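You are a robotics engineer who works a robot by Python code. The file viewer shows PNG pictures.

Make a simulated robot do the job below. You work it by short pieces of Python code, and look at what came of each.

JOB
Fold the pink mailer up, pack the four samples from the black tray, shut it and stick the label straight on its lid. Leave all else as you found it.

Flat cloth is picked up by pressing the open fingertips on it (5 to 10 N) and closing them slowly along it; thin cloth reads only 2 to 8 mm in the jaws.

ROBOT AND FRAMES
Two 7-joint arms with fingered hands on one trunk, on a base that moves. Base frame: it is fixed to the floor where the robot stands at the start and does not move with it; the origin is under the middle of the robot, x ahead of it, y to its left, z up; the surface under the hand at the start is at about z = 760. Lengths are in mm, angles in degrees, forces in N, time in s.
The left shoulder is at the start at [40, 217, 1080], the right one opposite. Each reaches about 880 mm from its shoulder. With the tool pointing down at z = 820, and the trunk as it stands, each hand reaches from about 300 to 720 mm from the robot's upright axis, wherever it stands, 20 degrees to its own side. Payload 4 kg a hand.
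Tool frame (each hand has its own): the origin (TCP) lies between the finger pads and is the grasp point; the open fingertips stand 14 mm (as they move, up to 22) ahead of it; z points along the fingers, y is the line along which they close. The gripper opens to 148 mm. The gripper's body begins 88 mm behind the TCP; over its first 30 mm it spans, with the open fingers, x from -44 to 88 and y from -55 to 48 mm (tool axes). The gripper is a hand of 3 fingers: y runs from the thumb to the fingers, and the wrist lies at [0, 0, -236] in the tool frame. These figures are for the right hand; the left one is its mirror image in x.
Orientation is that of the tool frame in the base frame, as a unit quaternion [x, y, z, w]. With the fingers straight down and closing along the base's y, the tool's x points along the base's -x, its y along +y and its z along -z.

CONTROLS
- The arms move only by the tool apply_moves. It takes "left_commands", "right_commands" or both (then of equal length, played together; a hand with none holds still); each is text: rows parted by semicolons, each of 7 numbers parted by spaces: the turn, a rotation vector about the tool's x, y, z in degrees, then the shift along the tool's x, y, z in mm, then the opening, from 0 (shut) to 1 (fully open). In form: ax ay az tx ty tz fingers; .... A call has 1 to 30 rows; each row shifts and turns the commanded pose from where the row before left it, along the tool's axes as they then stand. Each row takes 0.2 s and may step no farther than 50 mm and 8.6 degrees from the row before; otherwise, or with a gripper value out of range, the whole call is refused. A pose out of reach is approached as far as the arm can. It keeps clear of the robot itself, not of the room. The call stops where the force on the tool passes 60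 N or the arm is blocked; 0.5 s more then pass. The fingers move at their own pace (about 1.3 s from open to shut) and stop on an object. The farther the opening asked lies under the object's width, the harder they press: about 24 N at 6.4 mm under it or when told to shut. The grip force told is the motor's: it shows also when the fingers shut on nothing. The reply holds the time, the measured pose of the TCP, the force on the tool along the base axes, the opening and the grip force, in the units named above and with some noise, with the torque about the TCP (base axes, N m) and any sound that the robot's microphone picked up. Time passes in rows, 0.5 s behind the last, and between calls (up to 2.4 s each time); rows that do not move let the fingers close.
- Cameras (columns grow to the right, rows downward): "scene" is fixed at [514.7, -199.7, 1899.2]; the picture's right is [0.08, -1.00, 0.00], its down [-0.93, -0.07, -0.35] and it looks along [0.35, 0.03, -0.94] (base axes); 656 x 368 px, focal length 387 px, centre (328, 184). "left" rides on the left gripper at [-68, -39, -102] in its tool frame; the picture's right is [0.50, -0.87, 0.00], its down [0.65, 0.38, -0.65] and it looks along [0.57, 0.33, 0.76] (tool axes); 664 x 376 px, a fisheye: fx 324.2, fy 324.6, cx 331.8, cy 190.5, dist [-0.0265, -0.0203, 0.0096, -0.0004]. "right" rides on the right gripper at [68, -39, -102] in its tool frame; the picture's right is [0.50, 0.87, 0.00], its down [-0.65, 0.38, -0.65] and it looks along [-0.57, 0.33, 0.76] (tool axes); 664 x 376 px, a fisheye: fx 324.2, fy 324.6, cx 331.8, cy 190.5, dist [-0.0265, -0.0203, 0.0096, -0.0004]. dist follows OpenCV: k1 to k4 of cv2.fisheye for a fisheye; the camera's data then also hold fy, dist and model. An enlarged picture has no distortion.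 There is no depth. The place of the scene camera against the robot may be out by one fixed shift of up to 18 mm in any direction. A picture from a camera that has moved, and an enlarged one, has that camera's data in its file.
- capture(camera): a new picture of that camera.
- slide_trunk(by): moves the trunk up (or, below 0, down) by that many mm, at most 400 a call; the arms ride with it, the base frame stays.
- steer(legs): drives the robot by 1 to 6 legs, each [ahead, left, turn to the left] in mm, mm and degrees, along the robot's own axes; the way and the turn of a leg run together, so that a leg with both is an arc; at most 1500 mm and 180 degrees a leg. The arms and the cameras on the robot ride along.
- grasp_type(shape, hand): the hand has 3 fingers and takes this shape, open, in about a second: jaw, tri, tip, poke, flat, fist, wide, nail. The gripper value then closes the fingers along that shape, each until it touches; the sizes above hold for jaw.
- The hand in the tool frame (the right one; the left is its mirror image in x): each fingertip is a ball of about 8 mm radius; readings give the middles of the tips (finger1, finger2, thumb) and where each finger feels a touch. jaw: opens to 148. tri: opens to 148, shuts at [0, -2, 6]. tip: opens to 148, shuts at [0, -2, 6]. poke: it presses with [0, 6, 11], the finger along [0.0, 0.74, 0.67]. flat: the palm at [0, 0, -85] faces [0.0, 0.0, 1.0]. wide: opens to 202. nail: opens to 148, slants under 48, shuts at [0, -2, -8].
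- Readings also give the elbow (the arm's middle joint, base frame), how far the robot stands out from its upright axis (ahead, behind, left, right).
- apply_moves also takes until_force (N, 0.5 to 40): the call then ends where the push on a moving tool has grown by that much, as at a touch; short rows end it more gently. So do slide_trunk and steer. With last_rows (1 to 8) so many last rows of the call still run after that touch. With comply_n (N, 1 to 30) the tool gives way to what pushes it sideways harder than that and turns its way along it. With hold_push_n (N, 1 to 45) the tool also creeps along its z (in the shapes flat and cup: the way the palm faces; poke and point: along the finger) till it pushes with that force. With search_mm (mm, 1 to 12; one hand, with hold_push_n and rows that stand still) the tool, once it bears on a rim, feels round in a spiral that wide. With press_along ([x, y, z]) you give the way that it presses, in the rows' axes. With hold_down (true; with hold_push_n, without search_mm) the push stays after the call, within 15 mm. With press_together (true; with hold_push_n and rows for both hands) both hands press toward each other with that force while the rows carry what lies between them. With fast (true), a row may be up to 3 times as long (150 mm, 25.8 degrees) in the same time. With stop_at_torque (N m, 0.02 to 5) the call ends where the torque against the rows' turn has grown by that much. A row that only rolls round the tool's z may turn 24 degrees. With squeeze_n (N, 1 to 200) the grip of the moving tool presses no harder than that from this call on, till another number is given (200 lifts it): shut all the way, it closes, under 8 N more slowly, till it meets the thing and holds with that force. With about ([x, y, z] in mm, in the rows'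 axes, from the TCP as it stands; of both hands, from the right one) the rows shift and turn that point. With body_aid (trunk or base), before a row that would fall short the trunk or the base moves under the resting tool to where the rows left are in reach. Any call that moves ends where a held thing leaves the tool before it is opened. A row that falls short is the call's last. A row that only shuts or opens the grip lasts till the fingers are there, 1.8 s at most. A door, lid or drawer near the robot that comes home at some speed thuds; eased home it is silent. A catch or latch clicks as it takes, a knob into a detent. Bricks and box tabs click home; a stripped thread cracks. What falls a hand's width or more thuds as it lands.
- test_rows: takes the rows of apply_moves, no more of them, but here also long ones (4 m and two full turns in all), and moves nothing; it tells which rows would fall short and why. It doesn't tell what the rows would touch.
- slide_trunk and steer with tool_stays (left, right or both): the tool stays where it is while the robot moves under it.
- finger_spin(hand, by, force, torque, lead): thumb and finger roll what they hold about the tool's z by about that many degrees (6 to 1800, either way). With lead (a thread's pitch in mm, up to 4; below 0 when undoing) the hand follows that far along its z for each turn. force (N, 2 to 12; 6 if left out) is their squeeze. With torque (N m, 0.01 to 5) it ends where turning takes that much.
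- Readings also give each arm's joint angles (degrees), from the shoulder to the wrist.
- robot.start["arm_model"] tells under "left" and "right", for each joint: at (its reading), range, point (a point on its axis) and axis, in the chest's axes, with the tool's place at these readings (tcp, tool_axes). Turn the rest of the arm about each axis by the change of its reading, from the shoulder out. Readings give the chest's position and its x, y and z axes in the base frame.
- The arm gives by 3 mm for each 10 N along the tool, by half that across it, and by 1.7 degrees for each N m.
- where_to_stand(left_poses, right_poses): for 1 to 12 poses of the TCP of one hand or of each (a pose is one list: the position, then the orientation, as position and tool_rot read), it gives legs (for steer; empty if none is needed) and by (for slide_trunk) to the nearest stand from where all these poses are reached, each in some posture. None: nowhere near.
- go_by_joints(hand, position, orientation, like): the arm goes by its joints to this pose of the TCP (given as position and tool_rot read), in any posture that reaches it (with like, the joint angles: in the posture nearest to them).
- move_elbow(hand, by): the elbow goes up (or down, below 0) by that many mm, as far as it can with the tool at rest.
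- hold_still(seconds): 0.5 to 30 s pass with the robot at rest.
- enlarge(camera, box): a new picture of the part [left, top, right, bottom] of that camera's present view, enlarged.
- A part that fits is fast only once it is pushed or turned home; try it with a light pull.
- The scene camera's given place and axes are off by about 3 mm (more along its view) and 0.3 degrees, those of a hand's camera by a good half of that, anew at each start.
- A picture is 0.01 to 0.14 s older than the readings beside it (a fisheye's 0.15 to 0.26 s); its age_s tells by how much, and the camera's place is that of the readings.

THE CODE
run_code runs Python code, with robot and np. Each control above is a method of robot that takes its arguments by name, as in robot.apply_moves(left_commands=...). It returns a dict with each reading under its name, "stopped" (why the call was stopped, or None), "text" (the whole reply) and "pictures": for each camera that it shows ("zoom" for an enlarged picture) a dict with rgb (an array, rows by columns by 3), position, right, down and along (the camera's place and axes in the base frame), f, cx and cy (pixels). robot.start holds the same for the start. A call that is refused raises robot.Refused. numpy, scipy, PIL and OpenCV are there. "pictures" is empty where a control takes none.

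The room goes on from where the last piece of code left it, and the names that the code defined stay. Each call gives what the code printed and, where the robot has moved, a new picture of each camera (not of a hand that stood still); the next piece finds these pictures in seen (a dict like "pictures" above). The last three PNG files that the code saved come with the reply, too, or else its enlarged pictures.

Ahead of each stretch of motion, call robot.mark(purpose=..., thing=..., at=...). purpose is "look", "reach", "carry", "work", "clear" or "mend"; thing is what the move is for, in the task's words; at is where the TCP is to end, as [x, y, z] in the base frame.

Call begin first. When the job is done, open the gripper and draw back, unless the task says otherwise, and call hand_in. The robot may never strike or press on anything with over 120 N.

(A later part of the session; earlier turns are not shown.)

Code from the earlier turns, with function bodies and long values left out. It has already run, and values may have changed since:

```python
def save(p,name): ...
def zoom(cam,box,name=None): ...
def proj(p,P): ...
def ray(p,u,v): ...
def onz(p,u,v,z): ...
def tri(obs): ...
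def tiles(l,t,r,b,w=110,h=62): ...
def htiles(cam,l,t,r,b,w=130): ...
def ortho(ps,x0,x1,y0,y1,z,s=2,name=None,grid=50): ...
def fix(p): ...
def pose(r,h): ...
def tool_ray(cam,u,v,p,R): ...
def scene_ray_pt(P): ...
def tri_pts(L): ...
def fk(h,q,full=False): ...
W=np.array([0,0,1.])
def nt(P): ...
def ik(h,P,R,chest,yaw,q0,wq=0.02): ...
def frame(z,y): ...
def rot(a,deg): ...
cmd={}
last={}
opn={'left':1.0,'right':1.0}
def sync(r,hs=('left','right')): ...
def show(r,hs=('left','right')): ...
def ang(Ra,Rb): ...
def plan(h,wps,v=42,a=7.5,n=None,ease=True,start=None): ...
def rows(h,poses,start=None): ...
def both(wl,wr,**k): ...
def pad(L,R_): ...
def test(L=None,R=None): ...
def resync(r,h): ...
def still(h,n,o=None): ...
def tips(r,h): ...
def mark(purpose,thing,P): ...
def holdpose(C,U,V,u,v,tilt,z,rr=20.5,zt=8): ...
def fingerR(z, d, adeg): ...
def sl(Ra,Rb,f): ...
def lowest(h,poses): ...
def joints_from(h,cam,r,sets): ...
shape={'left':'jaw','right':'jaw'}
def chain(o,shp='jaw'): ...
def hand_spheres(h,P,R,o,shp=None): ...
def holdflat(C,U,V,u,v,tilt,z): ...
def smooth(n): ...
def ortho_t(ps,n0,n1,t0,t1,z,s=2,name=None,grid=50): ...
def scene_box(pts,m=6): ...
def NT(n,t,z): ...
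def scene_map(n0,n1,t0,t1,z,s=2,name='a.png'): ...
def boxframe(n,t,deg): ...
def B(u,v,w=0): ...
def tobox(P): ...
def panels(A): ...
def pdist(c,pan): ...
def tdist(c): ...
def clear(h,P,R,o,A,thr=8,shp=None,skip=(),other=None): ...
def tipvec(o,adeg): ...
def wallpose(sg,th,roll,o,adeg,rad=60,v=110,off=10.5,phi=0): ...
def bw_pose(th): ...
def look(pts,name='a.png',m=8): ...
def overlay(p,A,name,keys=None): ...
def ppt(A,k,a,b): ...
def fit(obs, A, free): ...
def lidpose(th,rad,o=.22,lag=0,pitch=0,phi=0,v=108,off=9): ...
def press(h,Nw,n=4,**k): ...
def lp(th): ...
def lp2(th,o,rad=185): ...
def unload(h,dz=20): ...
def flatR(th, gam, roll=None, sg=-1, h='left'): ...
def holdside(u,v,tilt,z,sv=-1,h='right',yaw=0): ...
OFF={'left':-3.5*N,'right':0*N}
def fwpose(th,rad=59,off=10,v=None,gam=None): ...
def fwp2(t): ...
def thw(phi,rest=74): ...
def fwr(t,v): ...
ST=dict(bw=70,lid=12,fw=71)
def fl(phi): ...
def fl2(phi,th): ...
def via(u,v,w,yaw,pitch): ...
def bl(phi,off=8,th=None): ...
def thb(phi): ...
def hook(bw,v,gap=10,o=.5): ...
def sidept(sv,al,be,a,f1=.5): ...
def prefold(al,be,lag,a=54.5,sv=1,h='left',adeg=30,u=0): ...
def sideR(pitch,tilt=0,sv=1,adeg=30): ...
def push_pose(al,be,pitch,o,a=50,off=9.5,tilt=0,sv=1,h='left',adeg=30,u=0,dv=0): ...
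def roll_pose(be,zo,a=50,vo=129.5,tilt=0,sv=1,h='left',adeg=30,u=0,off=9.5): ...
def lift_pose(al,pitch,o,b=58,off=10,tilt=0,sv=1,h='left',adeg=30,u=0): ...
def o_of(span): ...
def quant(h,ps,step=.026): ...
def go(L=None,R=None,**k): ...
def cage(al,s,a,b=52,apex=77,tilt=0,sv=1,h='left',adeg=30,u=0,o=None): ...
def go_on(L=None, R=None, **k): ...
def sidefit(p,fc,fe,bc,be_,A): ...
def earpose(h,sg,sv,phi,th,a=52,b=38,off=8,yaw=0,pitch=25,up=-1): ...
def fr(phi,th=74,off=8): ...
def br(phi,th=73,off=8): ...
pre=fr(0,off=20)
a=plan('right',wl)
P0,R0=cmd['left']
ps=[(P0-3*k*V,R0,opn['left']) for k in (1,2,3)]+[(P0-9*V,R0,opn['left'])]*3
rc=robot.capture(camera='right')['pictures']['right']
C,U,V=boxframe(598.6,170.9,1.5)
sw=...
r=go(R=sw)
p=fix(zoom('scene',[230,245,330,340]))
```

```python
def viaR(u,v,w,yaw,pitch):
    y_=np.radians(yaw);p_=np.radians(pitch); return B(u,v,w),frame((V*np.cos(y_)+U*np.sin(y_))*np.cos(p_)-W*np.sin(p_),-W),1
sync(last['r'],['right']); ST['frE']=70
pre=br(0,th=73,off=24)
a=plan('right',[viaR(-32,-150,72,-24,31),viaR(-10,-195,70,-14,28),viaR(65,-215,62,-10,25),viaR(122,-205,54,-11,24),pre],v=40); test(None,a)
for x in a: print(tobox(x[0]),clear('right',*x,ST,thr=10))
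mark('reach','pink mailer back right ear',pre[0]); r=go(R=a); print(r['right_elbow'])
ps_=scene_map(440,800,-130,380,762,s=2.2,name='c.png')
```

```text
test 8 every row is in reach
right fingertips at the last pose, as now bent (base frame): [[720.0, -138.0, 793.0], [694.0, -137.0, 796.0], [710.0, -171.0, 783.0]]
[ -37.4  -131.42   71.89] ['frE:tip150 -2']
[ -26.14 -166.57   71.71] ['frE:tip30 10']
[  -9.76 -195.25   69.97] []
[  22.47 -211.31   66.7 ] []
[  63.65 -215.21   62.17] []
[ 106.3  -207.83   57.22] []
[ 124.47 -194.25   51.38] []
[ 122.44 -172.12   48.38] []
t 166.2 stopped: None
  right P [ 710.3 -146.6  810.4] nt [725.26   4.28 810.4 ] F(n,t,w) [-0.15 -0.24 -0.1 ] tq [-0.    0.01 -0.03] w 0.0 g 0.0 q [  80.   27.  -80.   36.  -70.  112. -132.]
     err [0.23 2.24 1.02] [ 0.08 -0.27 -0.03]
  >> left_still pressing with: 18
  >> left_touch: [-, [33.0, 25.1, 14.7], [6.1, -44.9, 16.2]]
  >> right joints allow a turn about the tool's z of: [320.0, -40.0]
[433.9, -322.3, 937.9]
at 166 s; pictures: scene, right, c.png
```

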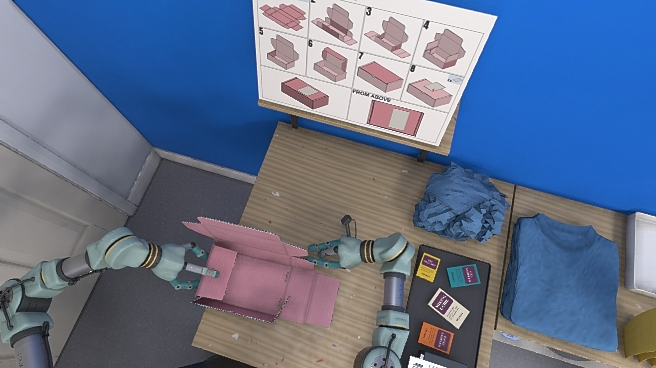

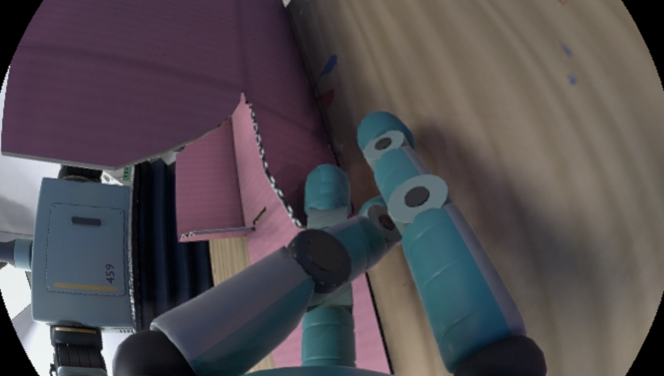

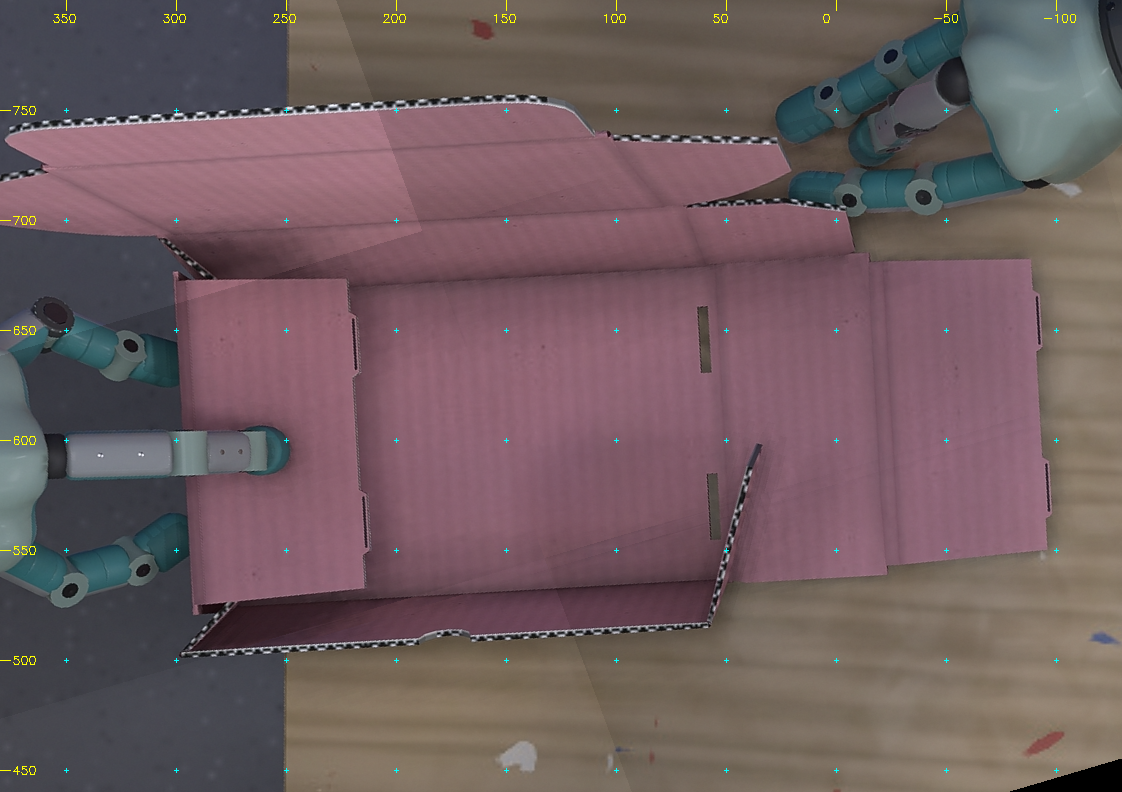

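```python
C,U,V=boxframe(601,167.5,2.8)
sync(last['r'],['right'])
sw=plan('right',[br(f,th=t) for f,t in ((0,74),(15,77),(30,78),(45,78),(60,77),(75,76),(90,75),(105,74),(118,73))],v=20,a=7,ease=False); test(None,sw)
mark('work','pink mailer back right ear',sw[-1][0]); r=go(R=sw); print(r['right_elbow'],[tobox(x) for x in tips(r,'right')])
p=fix(zoom('scene',[230,225,330,320])); overlay(p,{**ST,'brE':118},'a.png',keys=('floor','frE','brE','ro')); save(p,'b.png')
```

```text
test 9 every row is in reach
right fingertips at the last pose, as now bent (base frame): [[662.0, -82.0, 811.0], [643.0, -61.0, 816.0], [630.0, -98.0, 814.0]]
t 169.4 stopped: None
  right P [650.9 -75.6 829.2] nt [652.39  61.38 829.2 ] F(n,t,w) [-0.46 -1.22  0.2 ] tq [0.03 0.04 0.01] w 0.0 g 0.0 q [  89.   48.  -88.  114. -110.   50.   -5.]
     err [ 0.11 -1.31 -3.88] [-0.03 -0.08 -0.19]
  >> left_still pressing with: 18
  >> left_touch: [-, [33.5, 25.9, 15.3], [5.1, -44.0, 14.3]]
  >> right_touch: [-, [-21.5, 4.2, 23.1], -]
  >> right joints allow a turn about the tool's z of: [230.0, -170.0]
[345.6, -417.2, 981.5] [array([  57.25, -111.12,   50.1 ]), array([ 36.47, -95.65,  51.93]), array([  30.17, -134.89,   49.98])]
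at 169 s; pictures: scene, right, a.png, b.png
```

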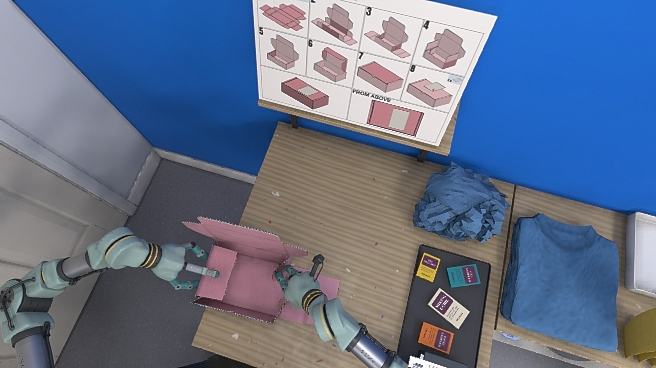

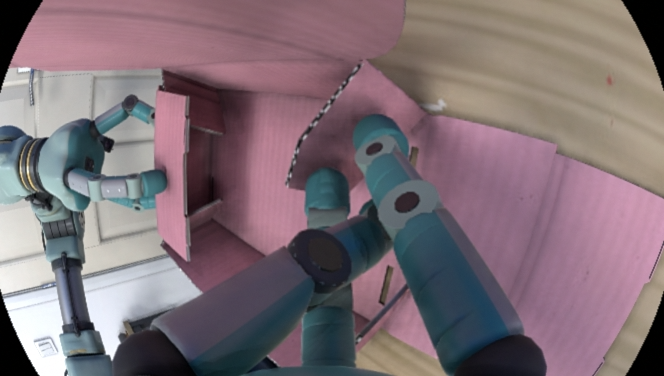

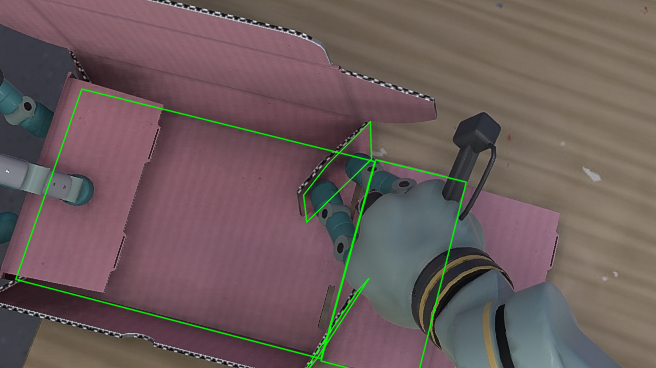

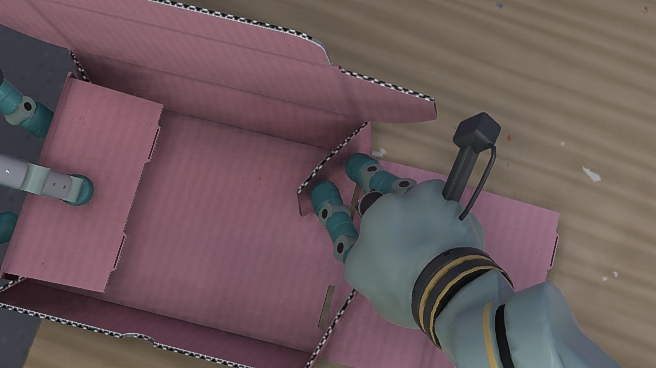

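```python
sync(last['r'],['right'])
ps=[br(123,th=73),br(127,th=72.5)]
mark('work','pink mailer back right ear',ps[-1][0]); r=go(R=ps,quiet=True)
ST['brE']=70
a=plan('right',[viaR(30,-145,80,28,40),viaR(10,-185,100,10,32),viaR(0,-192,118,0,25)],v=36); test(None,a)
for x in a: print(tobox(x[0]),clear('right',*x,ST,thr=8))
print(clear('right',*a[-1],ST,thr=20,shp='jaw'))
```

```text
test 7 every row is in reach
right fingertips at the last pose, as now bent (base frame): [[603.0, -144.0, 866.0], [578.0, -138.0, 868.0], [588.0, -174.0, 856.0]]
[  40.79 -119.55   74.54] ['brE:tip30 -9']
[  29.18 -146.76   80.56] ['brE:tip150 -2']
[  21.15 -165.14   87.07] []
[  14.56 -178.96   94.23] []
[   8.16 -186.64  102.56] []
[   2.36 -191.13  112.88] []
[   0. -192.  118.] []
[]
at 170 s; pictures: scene, right
```

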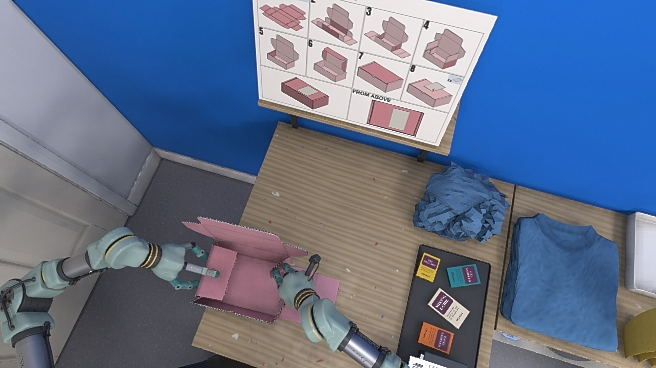

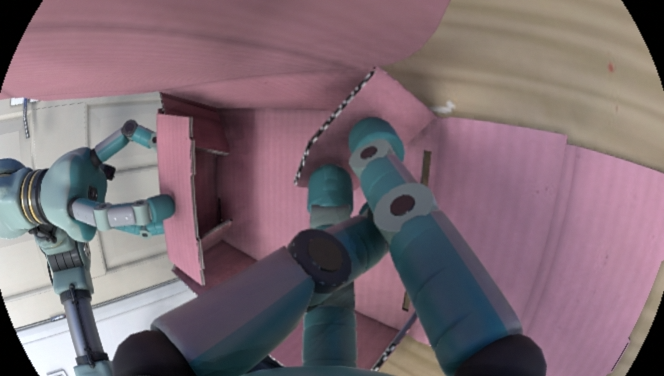

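```python
mark('reach','pink mailer right ears',a[-1][0]); r=go(R=a)
r=robot.grasp_type(shape='jaw',hand='right'); shape['right']='jaw'; opn['right']=1.0; show(r,['right'])
p=fix(zoom('scene',[230,225,340,335])); overlay(p,ST,'a.png',keys=('floor','frE','brE','ro'))
rc=robot.capture(camera='right')['pictures']['right']; overlay(rc,ST,'b.png',keys=('floor','frE','brE','ro'))
ps_=scene_map(440,800,-130,380,762,s=2.2,name='c.png')
```

```text
t 172.3 stopped: None
  right P [ 591.9 -149.9  881. ] nt [610.13 -23.56 881.  ] F(n,t,w) [ 0.22  0.87 -0.8 ] tq [0.01 0.01 0.02] w 0.0 g 0.2 q [ 78.  57. -74.  94. -59.  75. -89.]
     err [-0.09  0.75  2.  ] [0.11 0.38 0.47]
  >> left_still pressing with: 18
  >> left_touch: [[-32.9, 23.3, 15.7], [33.5, 23.9, 15.1], [5.4, -44.0, 14.1]]
  >> right joints allow a turn about the tool's z of: [300.0, -90.0]
t 173.2 stopped: None
  right P [ 592.  -149.7  880.9] nt [610.19 -23.34 880.9 ] F(n,t,w) [0.32 0.89 0.  ] tq [0.03 0.02 0.01] w 146.7 g 0.0 q [ 78.  57. -74.  94. -59.  75. -89.]
     err [0.01 0.95 1.9 ] [0.06 0.48 0.54]
  >> left_still pressing with: 18
  >> left_touch: [[-33.8, 24.2, 13.9], [32.7, 24.7, 16.0], [6.0, -43.3, 13.2]]
at 173 s; pictures: scene, right, a.png, b.png, c.png
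```

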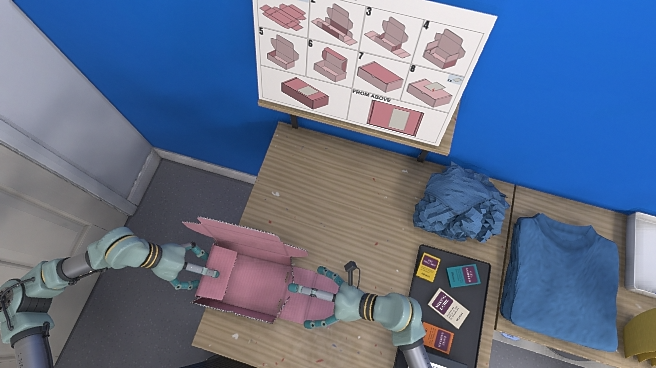

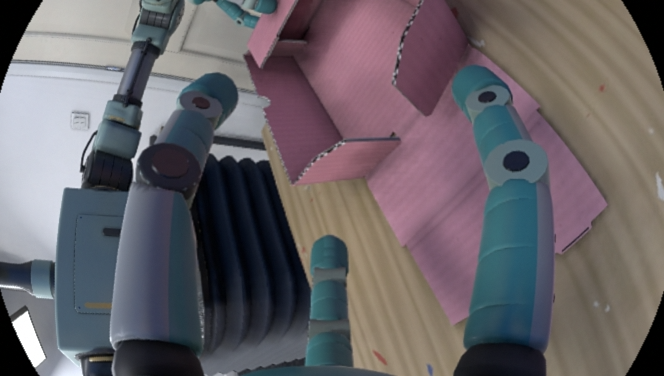

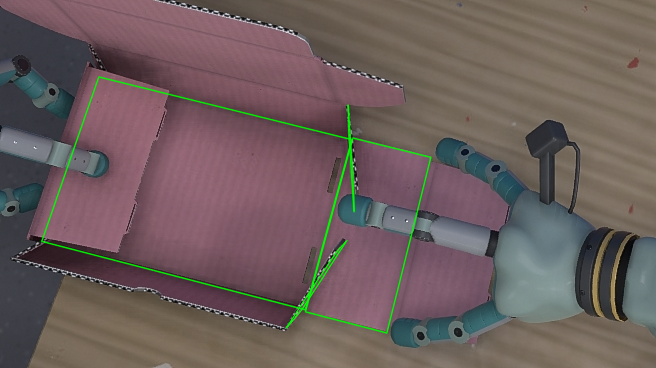

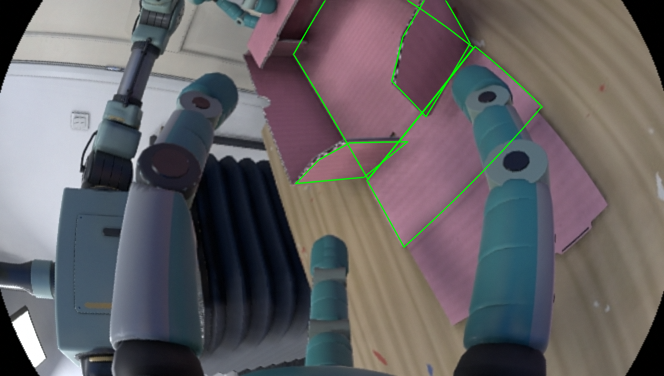

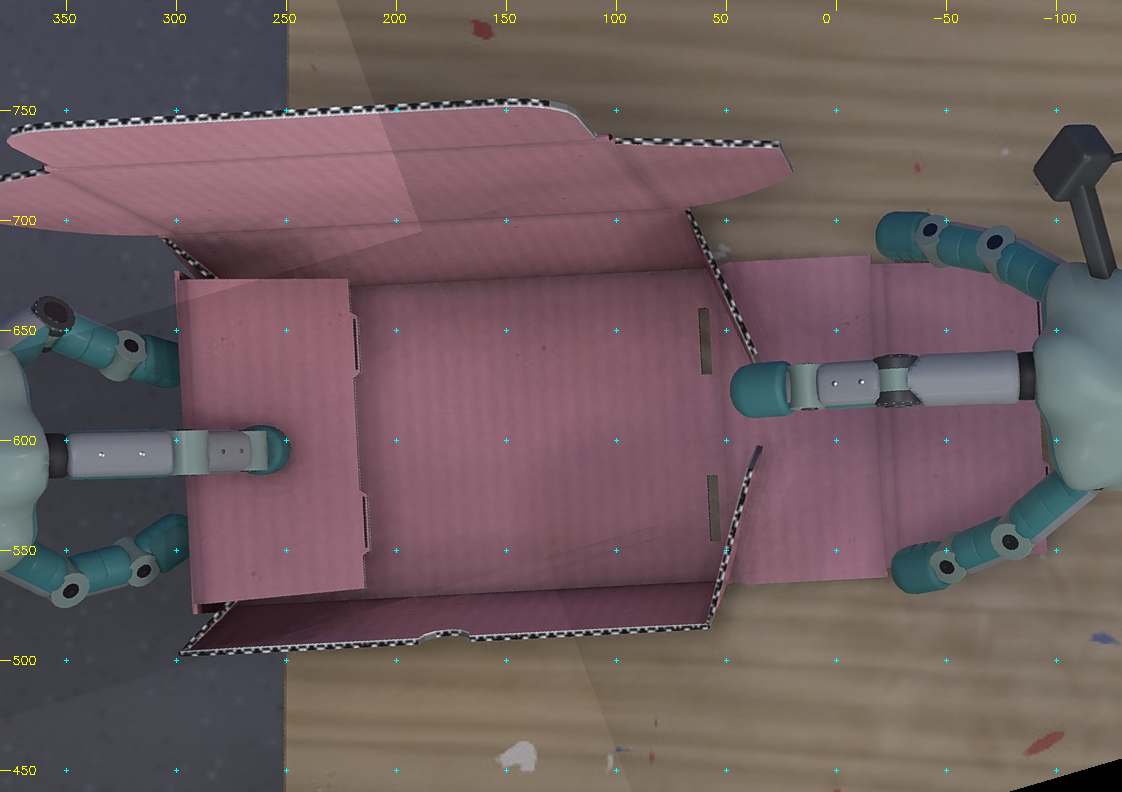

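```python
ps=look([B(u,v,w) for u in(-110,200) for v in (-290,220) for w in (0,150)],'a.png')
pl=robot.capture(camera='left')['pictures']['left']; pr=robot.capture(camera='right')['pictures']['right']
save(pl,'b.png'); save(pr,'c.png')
```

```text
at 173 s; pictures: a.png, b.png, c.png
```

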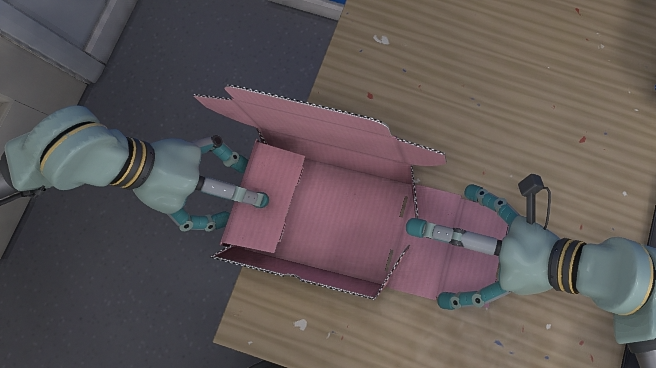

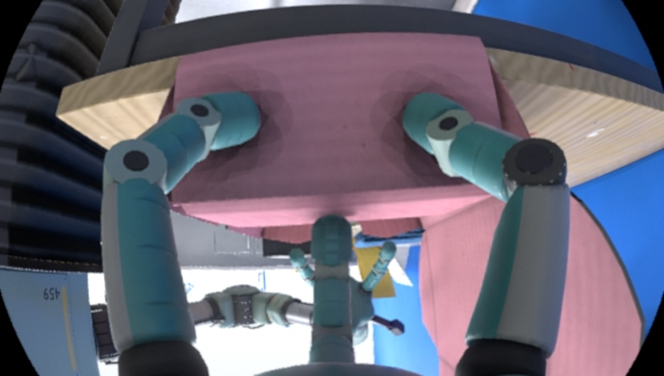

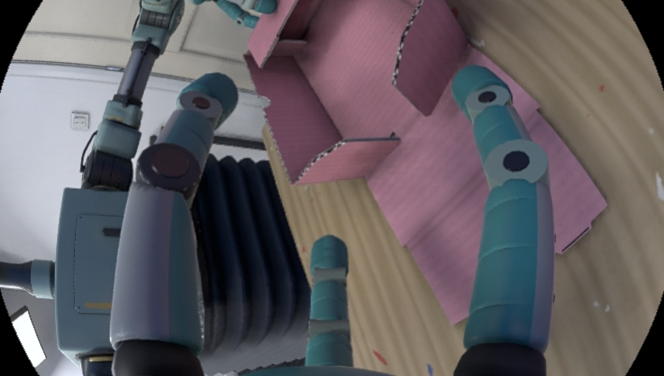

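```python
sync(last['r'],['right'])
overlay(ps,ST,'a.png'); overlay(pr,ST,'c.png',['frE','brE','fw','bw','rF'])
def earsR(ut,v,z,pitch=25,u0=0,h='right',sv=-1):
    # two lower fingertips at u0+-ut, (v,z)
    rr=ut/np.cos(np.radians(30)); o=(rr-8)/74
    p_=np.radians(pitch); R=frame(-sv*V*np.cos(p_)-W*np.sin(p_),-W)
    return B(u0,v,z)-R@np.array([0,rr*.5,6])+OFF[h],R,o
for k in ('frE','brE'):
    for A in (ST,{**ST,'fw':90,'bw':90}):
        print(k,[tobox(ppt(A,k,*ab)).round() for ab in ((0,67),(25,65),(43,64),(67,52),(67,3))])
UP={**ST,'fw':91,'bw':91}
for a in [(50,-118,84),(48,-118,78),(45,-116,76)]:
    p=earsR(*a); print(a,tobox(p[0]).round(),round(p[2],2),clear('right',*p,ST,thr=12))
for a in [(34,-116,70),(30,-116,68),(26,-116,66)]:
    p=earsR(*a); print(a,tobox(p[0]).round(),round(p[2],2),clear('right',*p,UP,thr=12))
```

```text
frE [array([ -88., -113.,   65.]), array([ -65., -122.,   69.]), array([ -48., -128.,   72.]), array([ -23., -136.,   66.]), array([ -12., -136.,   18.])]
frE [array([ -72., -114.,   67.]), array([ -49., -122.,   65.]), array([ -32., -128.,   64.]), array([  -9., -136.,   52.]), array([  -9., -136.,    3.])]
brE [array([  90., -114.,   64.]), array([  67., -122.,   69.]), array([  51., -128.,   73.]), array([  26., -136.,   67.]), array([  12., -136.,   20.])]
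brE [array([  72., -114.,   67.]), array([  49., -122.,   65.]), array([  32., -128.,   64.]), array([   9., -136.,   52.]), array([   9., -136.,    3.])]
(50, -118, 84) [   0. -111.  113.] 0.67 ['frE:f150.3 6', 'brE:f30.3 5']
(48, -118, 78) [   0. -112.  106.] 0.64 ['frE:f150.3 -0', 'brE:f30.3 -1']
(45, -116, 76) [  -0. -110.  102.] 0.59 ['frE:f150.3 -2', 'brE:f30.3 -2']
(34, -116, 70) [   0. -113.   90.] 0.42 ['frE:f150.3 -2', 'brE:f30.3 -2']
(30, -116, 68) [   0. -114.   86.] 0.36 ['frE:f150.3 -4', 'brE:f30.3 -4']
(26, -116, 66) [   0. -115.   82.] 0.3 ['frE:f150.3 -6', 'brE:f30.3 -6']
at 173 s; pictures: a.png, c.png
```

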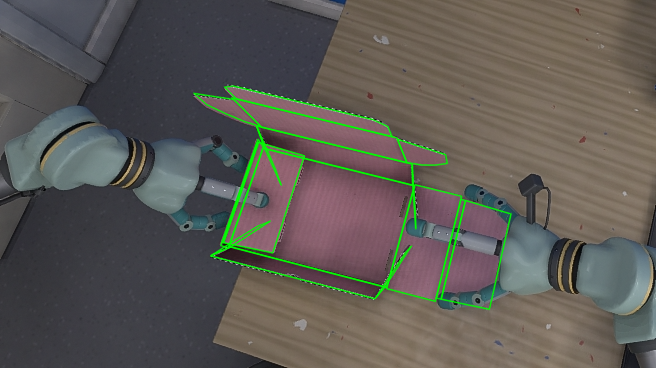

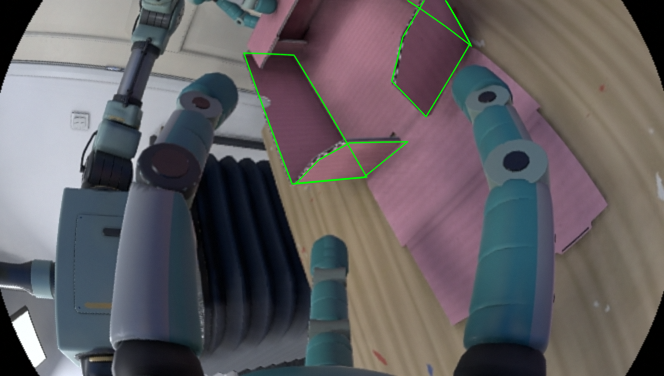

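```python
for a in [(50,-116,88),(49,-116,83),(47,-116,80)]:
    p=earsR(*a,pitch=15); print(a,tobox(p[0]).round(),round(p[2],2),clear('right',*p,ST,thr=14))
for a in [(36,-115,74),(33,-115,72),(30,-115,70)]:
    p=earsR(*a,pitch=15); print(a,tobox(p[0]).round(),round(p[2],2),clear('right',*p,UP,thr=14))
pR=plan('right',[earsR(60,-135,96,pitch=18),earsR(50,-116,86,pitch=15)],v=30,a=5)
for p in pR: print(tobox(p[0]).round(),round(p[2],2),clear('right',*p,ST,thr=10))
test(R=pR)
pc=cage(72,36,52,b=55,o=.58)
print(tobox(pc[0]),tobox(cmd['left'][0]),ang(pc[1],cmd['left'][1]),opn)
print(last['r']['text'])
```

```text
(50, -116, 88) [   0. -114.  117.] 0.67 ['frE:f150.3 9', 'brE:f30.3 8']
(49, -116, 83) [  -0. -114.  112.] 0.66 ['frE:f150.3 3', 'brE:f30.3 2']
(47, -116, 80) [   0. -115.  108.] 0.63 ['frE:f150.3 0', 'brE:f30.3 -1']
(36, -115, 74) [  -0. -115.   96.] 0.45 ['frE:f150.3 1', 'brE:f30.3 1', 'rF:f30.2 14']
(33, -115, 72) [  -0. -116.   92.] 0.41 ['frE:f150.3 -2', 'brE:f30.3 -2']
(30, -115, 70) [  -0. -116.   88.] 0.36 ['frE:f150.3 -4', 'brE:f30.3 -4']
[  -0. -176.  125.] 0.98 []
[  -0. -152.  130.] 0.92 []
[  -0. -133.  131.] 0.84 []
[   0. -119.  123.] 0.73 []
[   0. -114.  115.] 0.67 ['frE:f150.3 7', 'brE:f30.3 6']
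test 5 every row is in reach
right fingertips at the last pose, as now bent (base frame): [[672.0, -90.0, 837.0], [536.0, -67.0, 838.0], [609.0, -48.0, 952.0]]
[ -3.5  134.42  73.87] [ -4.85 106.14  56.  ] 21.67015488298077 {'left': 0.44, 'right': 1.0}
clock: 173.2
left_position: [634.1, 143.8, 821.6]
left_tool_rot: [0.769, -0.556, 0.155, 0.274]
left_ft_force: [-1.2, 0.3, 18.0]
left_still pressing with: 18
left_torque: [-0.57, 0.21, 0.16]
left_width: 65.2
left_grip_force: 0.0
left_shape: jaw
left_fingertips: [[-34.7, 19.6, 6.0], [35.0, 19.9, 5.5], [0.4, -40.9, 6.5]]
left_touch: [[-33.8, 24.2, 13.9], [32.7, 24.7, 16.0], [6.0, -43.3, 13.2]]
left_joint angles: [74.9, 51.8, -64.8, 110.1, -102.3, 86.8, 60.2]
left_elbow: [517.6, 522.2, 939.6]
right_position: [592.0, -149.7, 880.9]
right_tool_rot: [0.841, -0.066, 0.037, -0.536]
right_ft_force: [0.5, 0.8, 0.0]
right_torque: [0.03, 0.01, 0.01]
right_width: 146.7
right_grip_force: 0.0
right_shape: jaw
right_fingertips: [[69.4, 40.0, 6.7], [-68.7, 38.4, 6.7], [-0.2, -78.8, 7.4]]
right_joint angles: [78.5, 56.9, -74.3, 94.1, -58.9, 75.1, -89.1]
right_elbow: [293.2, -445.9, 955.5]
trunk travel left (down, up): [-160.0, 346.0]
robot x, y, heading: [139.0, 99.7, -11.6]
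stands out: [593.0, 276.0, 563.0, 580.0]
chest position: [145.0, 100.1, 992.1]
chest axes: [[0.9789, -0.2041, -0.0024], [0.2041, 0.9789, 0.0005], [0.0023, -0.001, 1.0]]
at 173 s; pictures: scene
```

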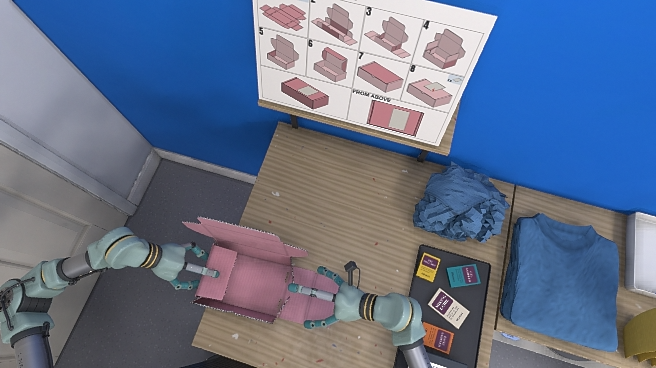

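```python
resync(last['r'],'left')
pc=cage(72,36,52,b=55,o=.58)
wr=[earsR(60,-135,96,pitch=18),earsR(49,-116,84,pitch=15)]
pL,pR=both([pc],wr,v=25,a=4)
mark('reach','the ears of the mailer',wr[-1][0])
r=go(L=pL,R=pR)
ps=look([B(u,v,w) for u in(-110,160) for v in (-200,200) for w in (0,150)],'a.png')
```

```text
t 176.0 stopped: None
  left P [640.  174.8 829.9] nt [589.67 304.04 829.9 ] F(n,t,w) [ 0.41  0.5  -0.3 ] tq [0.02 0.   0.01] w 83.8 g 0.0 q [ 62.  59. -54. 104. -82.  79.  45.]
     err [-0.73  2.66 -4.97] [ 1.51 -0.05 -0.26]
  right P [604.9 -76.  875.1] nt [607.48  51.43 875.1 ] F(n,t,w) [ 0.17  0.14 -0.2 ] tq [0.02 0.02 0.  ] w 97.0 g 0.1 q [ 70.  51. -70.  99. -53.  60. -86.]
     err [ 0.51 -1.88  1.22] [-0.1  -0.14 -0.03]
  >> left joints allow a turn about the tool's z of: [210.0, -130.0]
  >> right joints allow a turn about the tool's z of: [310.0, -90.0]
at 176 s; pictures: scene, right, left, a.png
```

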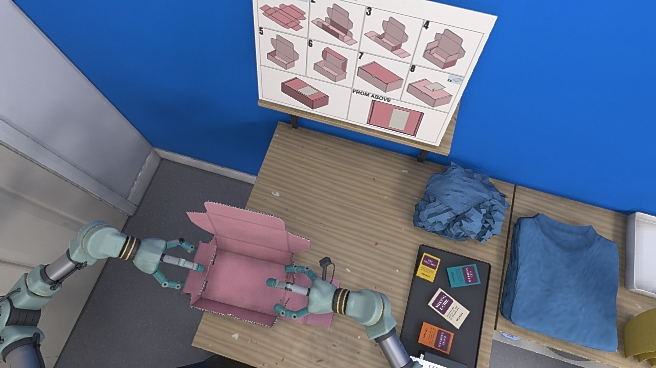

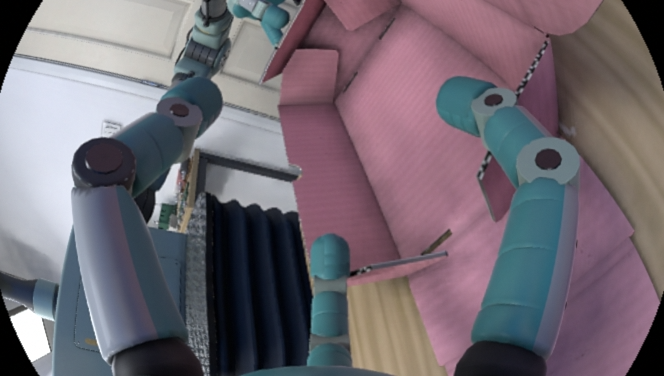

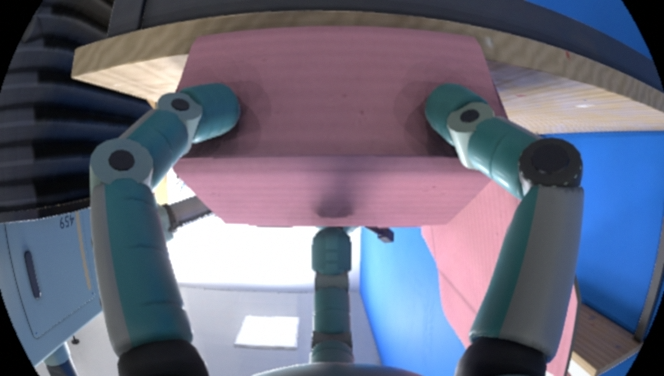

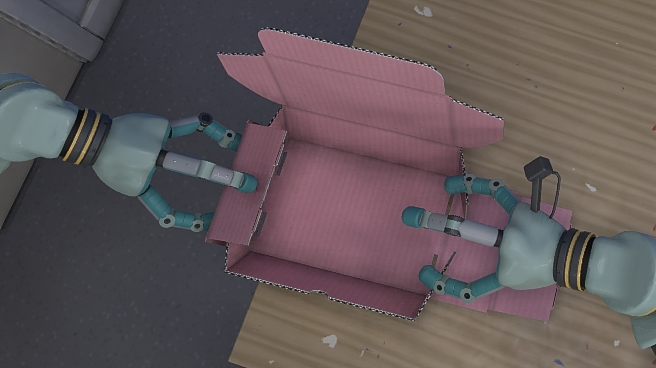

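```python
S2={**ST,'bw':68,'fw':73,'lo':72,'ls':25,'li':50,'flE':95,'blE':95}
overlay(ps,S2,'a.png'); overlay(seen['right'],S2,'c.png',['frE','brE','fw','bw','rF','flE','blE','lo','li','floor'])
print(tips(r,'right') , [tobox(t).round() for t in tips(r,'right')],[tobox(t).round() for t in tips(r,'left')])
```

```text
[[651.71 -85.8  846.82]
 [556.93 -69.98 845.4 ]
 [607.81 -56.54 927.38]] [array([  49., -118.,   86.]), array([ -48., -118.,   84.]), array([  1., -97., 166.])] [array([-48., 147.,  45.]), array([ -4., 104., 106.]), array([ 39., 146.,  45.])]
at 176 s; pictures: a.png, c.png
```

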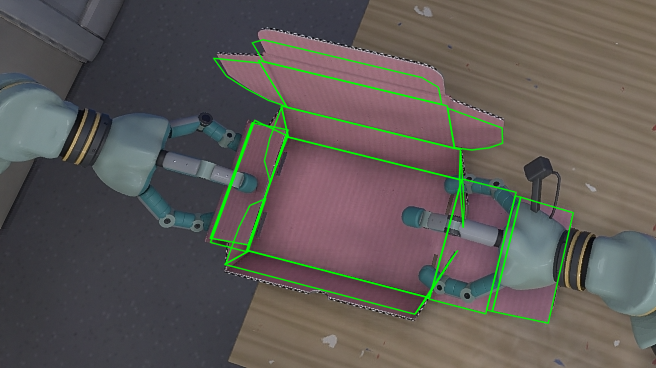

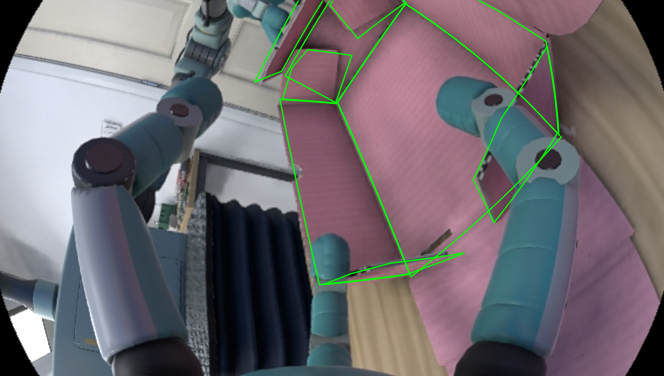

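```python
def contact(p,A,k,h='right'):
    c,rad,lab=hand_spheres(h,*p); d=pdist(c,panels(A)[k])-rad; i=np.argmin(d); return d[i],tobox(c[i]).round(),lab[i]
S2={**S2,'fw':71,'bw':68}
for th,ut,v in ((69,49,-118),(75,41,-118),(81,33,-118),(86,26,-119),(92,18,-120)):
    A={**S2,'fw':th,'bw':th}
    for z in np.arange(95,50,-.5):
        p=earsR(ut,v,z,pitch=15)
        if contact(p,A,'brE')[0]<0: break
    print(th,ut,z,'o',round(p[2],2),tobox(p[0]).round(),contact(p,A,'brE'),contact(p,A,'frE'),tobox(ppt(A,'brE',50,60.5)).round(),clear('right',*p,A,thr=12))
```

```text
69 49 81.0 o 0.66 [  -0. -116.  110.] (np.float64(-0.41306586164845704), array([  51., -129.,   83.]), 'f30.3') (np.float64(-0.41306586164848014), array([ -51., -129.,   83.]), 'f150.3') [  50. -131.   73.] ['frE:f150.3 -0', 'brE:f30.3 -0']
75 41 80.0 o 0.53 [  -0. -118.  104.] (np.float64(-0.07324628413455159), array([  44., -129.,   81.]), 'f30.3') (np.float64(-0.07324628413455159), array([ -44., -129.,   81.]), 'f150.3') [  42. -131.   71.] ['frE:f150.3 -0', 'brE:f30.3 -0']
81 33 78.0 o 0.41 [  -0. -119.   98.] (np.float64(-0.15523028864599553), array([  37., -129.,   78.]), 'f30.3') (np.float64(-0.15523028864601152), array([ -37., -129.,   78.]), 'f150.3') [  35. -131.   67.] ['frE:f150.3 -0', 'brE:f30.3 -0']
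86 26 76.0 o 0.3 [  -0. -121.   92.] (np.float64(-0.34199495315357176), array([  33., -132.,   75.]), 'f30.3') (np.float64(-0.34199495315361617), array([ -33., -132.,   75.]), 'f150.3') [  29. -131.   64.] ['frE:f150.3 -0', 'brE:f30.3 -0']
92 18 73.5 o 0.17 [  -0. -123.   85.] (np.float64(-0.36426535912383606), array([  27., -132.,   71.]), 'f30.3') (np.float64(-0.3642653591238343), array([ -27., -132.,   71.]), 'f150.3') [  23. -131.   59.] ['frE:f150.3 -0', 'brE:f30.3 -0']
at 176 s; pictures: none, as the robot has not moved
```

```python
wr=[earsR(49,-118,79.5,pitch=15),earsR(41,-118,78,pitch=15),earsR(33,-118,76,pitch=15),earsR(26,-119,74,pitch=15),earsR(18,-120,71.5,pitch=15)]
mark('work','the front and back walls of the mailer',wr[-1][0])
pR=[earsR(49,-118,81,pitch=15)]+plan('right',wr[1:],n=7,ease=False,start=wr[0])
r=go(R=pR,until_force=14)
ps=look([B(u,v,w) for u in(-110,160) for v in (-200,200) for w in (0,150)],'a.png')
print(r['text'].split('right_position')[1][:500])
```

```text
t 178.2 stopped: None
  right P [603.9 -87.7 848.9] nt [608.94  39.77 848.9 ] F(n,t,w) [ 0.06 -3.67 10.1 ] tq [-0.17 -0.08 -0.05] w 19.1 g 0.1 q [ 66.  52. -69.  97. -53.  62. -90.]
     err [ 0.89 -5.06  4.81] [-0.11 -0.3  -0.01]
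  >> left_touch: [-, -, [6.7, -46.9, 8.2]]
  >> right_touch: [[35.0, 19.7, -9.3], [-30.8, 21.6, -5.9], -]
  >> right joints allow a turn about the tool's z of: [320.0, -90.0]
: [603.9, -87.7, 848.9]
right_tool_rot: [0.791, -0.062, 0.051, -0.606]
right_ft_force: [-0.7, -3.6, 10.1]
right_torque: [-0.18, -0.04, -0.05]
right_width: 19.1
right_grip_force: 0.1
right_shape: jaw
right_fingertips: [[12.4, 4.6, 4.2], [-13.5, 4.7, 4.1], [-0.3, -20.0, 5.6]]
right_touch: [[35.0, 19.7, -9.3], [-30.8, 21.6, -5.9], -]
right_joint angles: [66.5, 51.5, -69.2, 97.1, -52.8, 61.7, -90.5]
right_elbow: [310.8, -429.6, 901.2]
right joints allow a turn about the tool's z of: [320.0, -90.0]
t
at 178 s; pictures: scene, right, a.png
```

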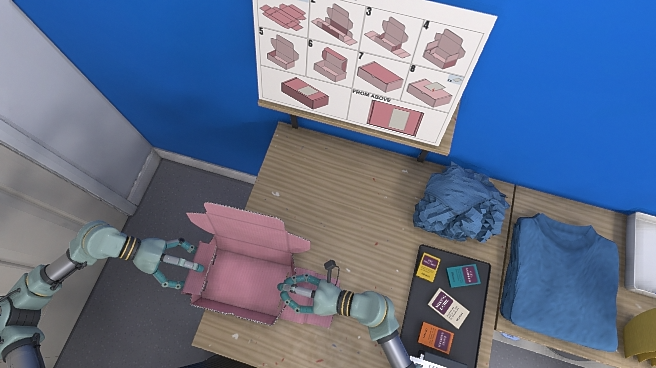

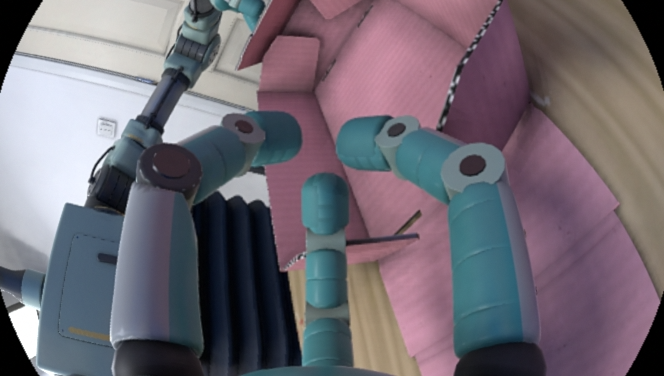

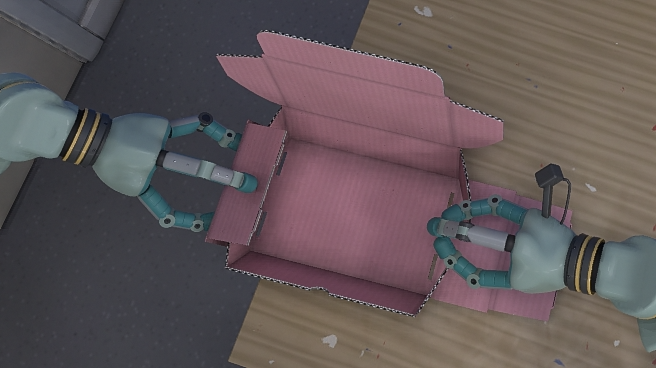

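```python
P,Rr=pose(r,'right')
for t in r['right_touch'][:2]: print(tobox(P+Rr@np.array(t,float)).round(1))
S3={**S2,'fw':76,'bw':68,'brE':58,'frE':68}
overlay(seen['right'],S3,'c.png',['frE','brE','fw','bw','rF','flE','blE','floor'])
pz=look([B(u,v,w) for u in(-100,110) for v in (-190,-80) for w in (0,80)],'a.png')
overlay(pz,S3,'b.png',['frE','brE','fw','bw','floor','ro'])
```

```text
[  36.8 -142.1   71.5]
[ -29.  -139.3   68.4]
at 179 s; pictures: c.png, a.png, b.png
```

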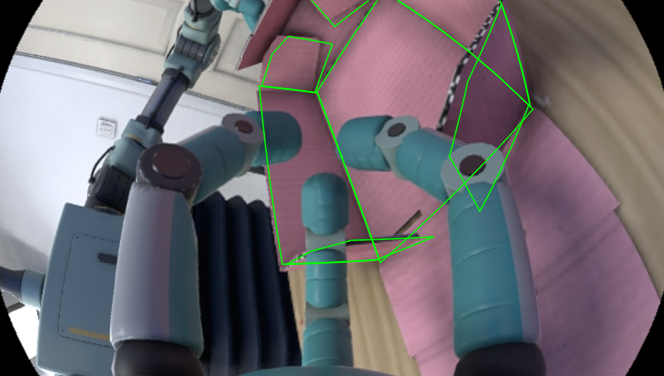

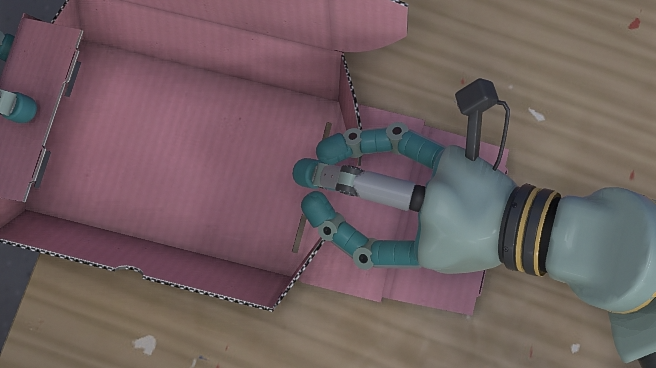

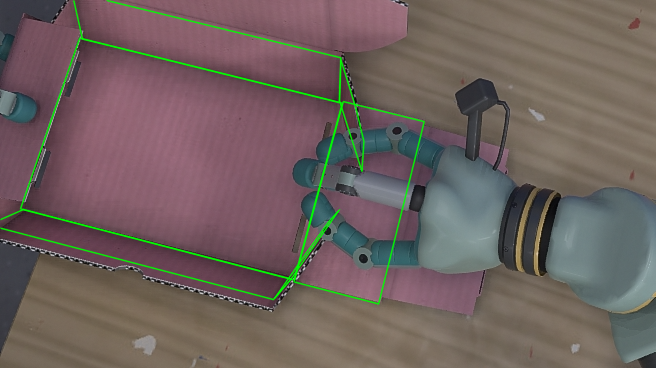

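```python
S3={**S2,'fw':71,'bw':68,'brE':66,'frE':69}
path=[]
for th,ut,v in ((69,65,-113),(75,57,-113),(81,49,-113),(86,42,-113),(92,33,-113)):
    A={**S3,'fw':th,'bw':th}
    for z in np.arange(95,50,-.5):
        p=earsR(ut,v,z,pitch=15)
        if contact(p,A,'brE')[0]<0: break
    path.append((ut,v,z))
    print(th,ut,z,'o',round(p[2],2),tobox(p[0]).round(),contact(p,A,'brE'),tobox(ppt(A,'brE',35,64.6)).round(),tobox(ppt(A,'brE',43,64)).round(),clear('right',*p,A,thr=12))
resync(r,'right'); opn['right']=.14
wr=[earsR(24,-122,90,pitch=15),earsR(50,-115,92,pitch=15),earsR(65,-113,86,pitch=15)]
pR=plan('right',wr,v=20)
for p in pR: print(tobox(p[0]).round(),round(p[2],2),clear('right',*p,S3,thr=10))
```

```text
69 65 77.5 o 0.91 [   0. -109.  115.] (np.float64(-0.3970898938675571), array([  63., -128.,   83.]), 'f30.3') [  65. -128.   72.] [  58. -131.   74.] ['frE:f150.3 -1', 'brE:f30.3 -0']
75 57 77.0 o 0.78 [  -0. -110.  110.] (np.float64(-0.3397713002061291), array([  57., -128.,   81.]), 'f30.3') [  58. -128.   71.] [  51. -131.   72.] ['frE:f150.3 -1', 'brE:f30.3 -0']
81 49 76.0 o 0.66 [  -0. -111.  105.] (np.float64(-0.36504483866024273), array([  51., -128.,   79.]), 'f30.3') [  51. -128.   69.] [  43. -131.   69.] ['frE:f150.3 -1', 'brE:f30.3 -0']
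86 42 75.0 o 0.55 [   0. -113.  100.] (np.float64(-0.2671109981461264), array([  46., -128.,   77.]), 'f30.3') [  45. -128.   67.] [  37. -131.   67.] ['frE:f150.3 -0', 'brE:f30.3 -0']
92 33 73.5 o 0.41 [  -0. -114.   93.] (np.float64(-0.008706721997503664), array([  39., -127.,   74.]), 'f30.3') [  38. -128.   63.] [  31. -131.   63.] ['frE:f150.3 0', 'brE:f30.3 -0']
[   1. -125.   98.] 0.21 ['frE:f150.2 3', 'brE:f30.2 1']
[  -0. -122.  111.] 0.35 ['brE:f30.2 10']
[  -0. -117.  118.] 0.51 []
[  -0. -113.  122.] 0.68 []
[   0. -110.  124.] 0.83 ['frE:f150.3 9', 'brE:f30.3 8']
[  -0. -109.  124.] 0.91 ['frE:f150.3 8', 'brE:f30.3 7']
at 179 s; pictures: none, as the robot has not moved
```

```python
mark('mend','the ears of the mailer',earsR(65,-113,76,pitch=15)[0])
r=go_on(R=pR,quiet=True)
print(r['stopped'],tobox(pose(r,'right')[0]),tobox(cmd['right'][0]))
pR=[earsR(65,-113,z,pitch=15) for z in (82,78,75,72,70)]
r=go(R=pR,until_force=5)
P,Rr=pose(r,'right')
for t in r['right_touch'][:2]:
    if t is not None and not isinstance(t,str): print(tobox(P+Rr@np.array(t,float)).round(1))
print([tobox(t).round() for t in tips(r,'right')])
pz=look([B(u,v,w) for u in(-100,110) for v in (-190,-80) for w in (0,80)],'a.png')
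```

```text
None [  -1.34 -106.77  121.6 ] [  -0.   -109.08  123.8 ]
t 182.4 stopped: stopped in row 5 (right hand): the force on the tool changed by as much as was asked; the commanded pose now lies on the row's line, as far along as the tool got
  right P [604.4 -68.2 873.1] nt [605.37  58.95 873.1 ] F(n,t,w) [-1.27 -0.27  0.7 ] tq [-0.04  0.    0.02] w 134.0 g 0.1 q [ 71.  50. -71. 100. -52.  58. -84.]
     err [-0.85  0.59  4.3 ] [-0.05  0.5  -0.11]
  >> right_touch: [-, [-68.8, 46.9, -20.0], -]
  >> right joints allow a turn about the tool's z of: [310.0, -90.0]
  >> stopped in row 5 (right hand): the force on the tool changed by as much as was asked; the commanded pose now lies on the row's line, as far along as the tool got
[ -70.1 -140.    72.6]
[array([  63., -113.,   74.]), array([ -66., -113.,   73.]), array([ -1., -83., 183.])]
at 182 s; pictures: scene, right, a.png
```

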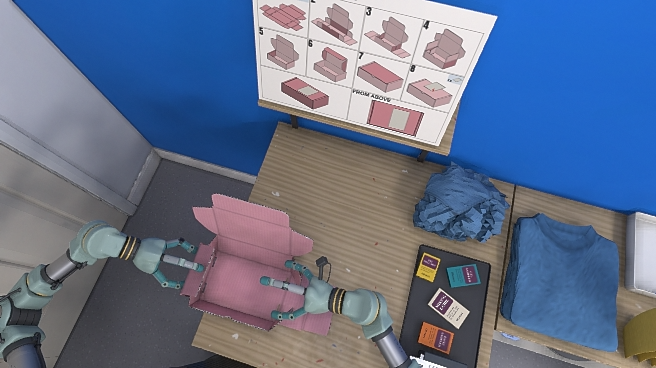

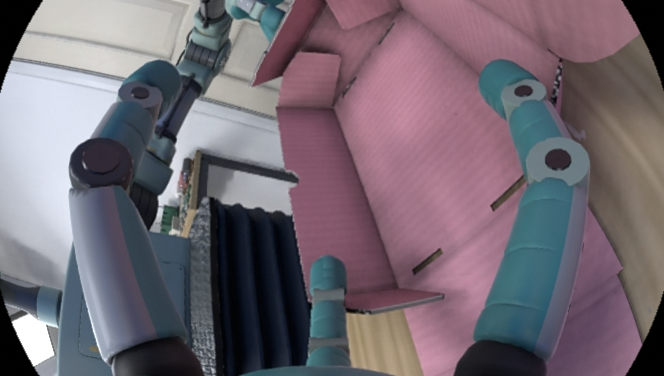

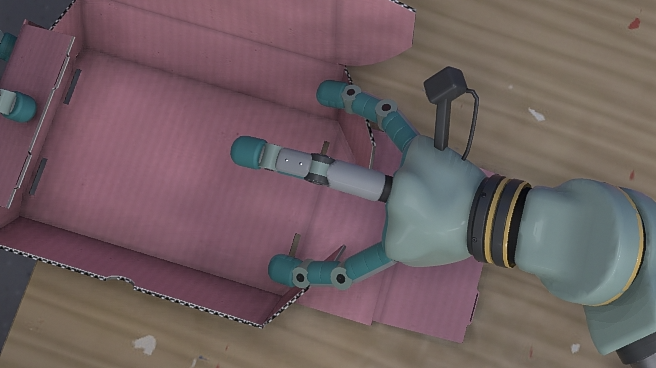

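```python
ps=look([B(u,v,w) for u in(-110,140) for v in (-160,170) for w in (0,100)],'a.png')
scene_map(470,730,0,330,762,3,'b.png')
```

```text
at 182 s; pictures: a.png, b.png
```

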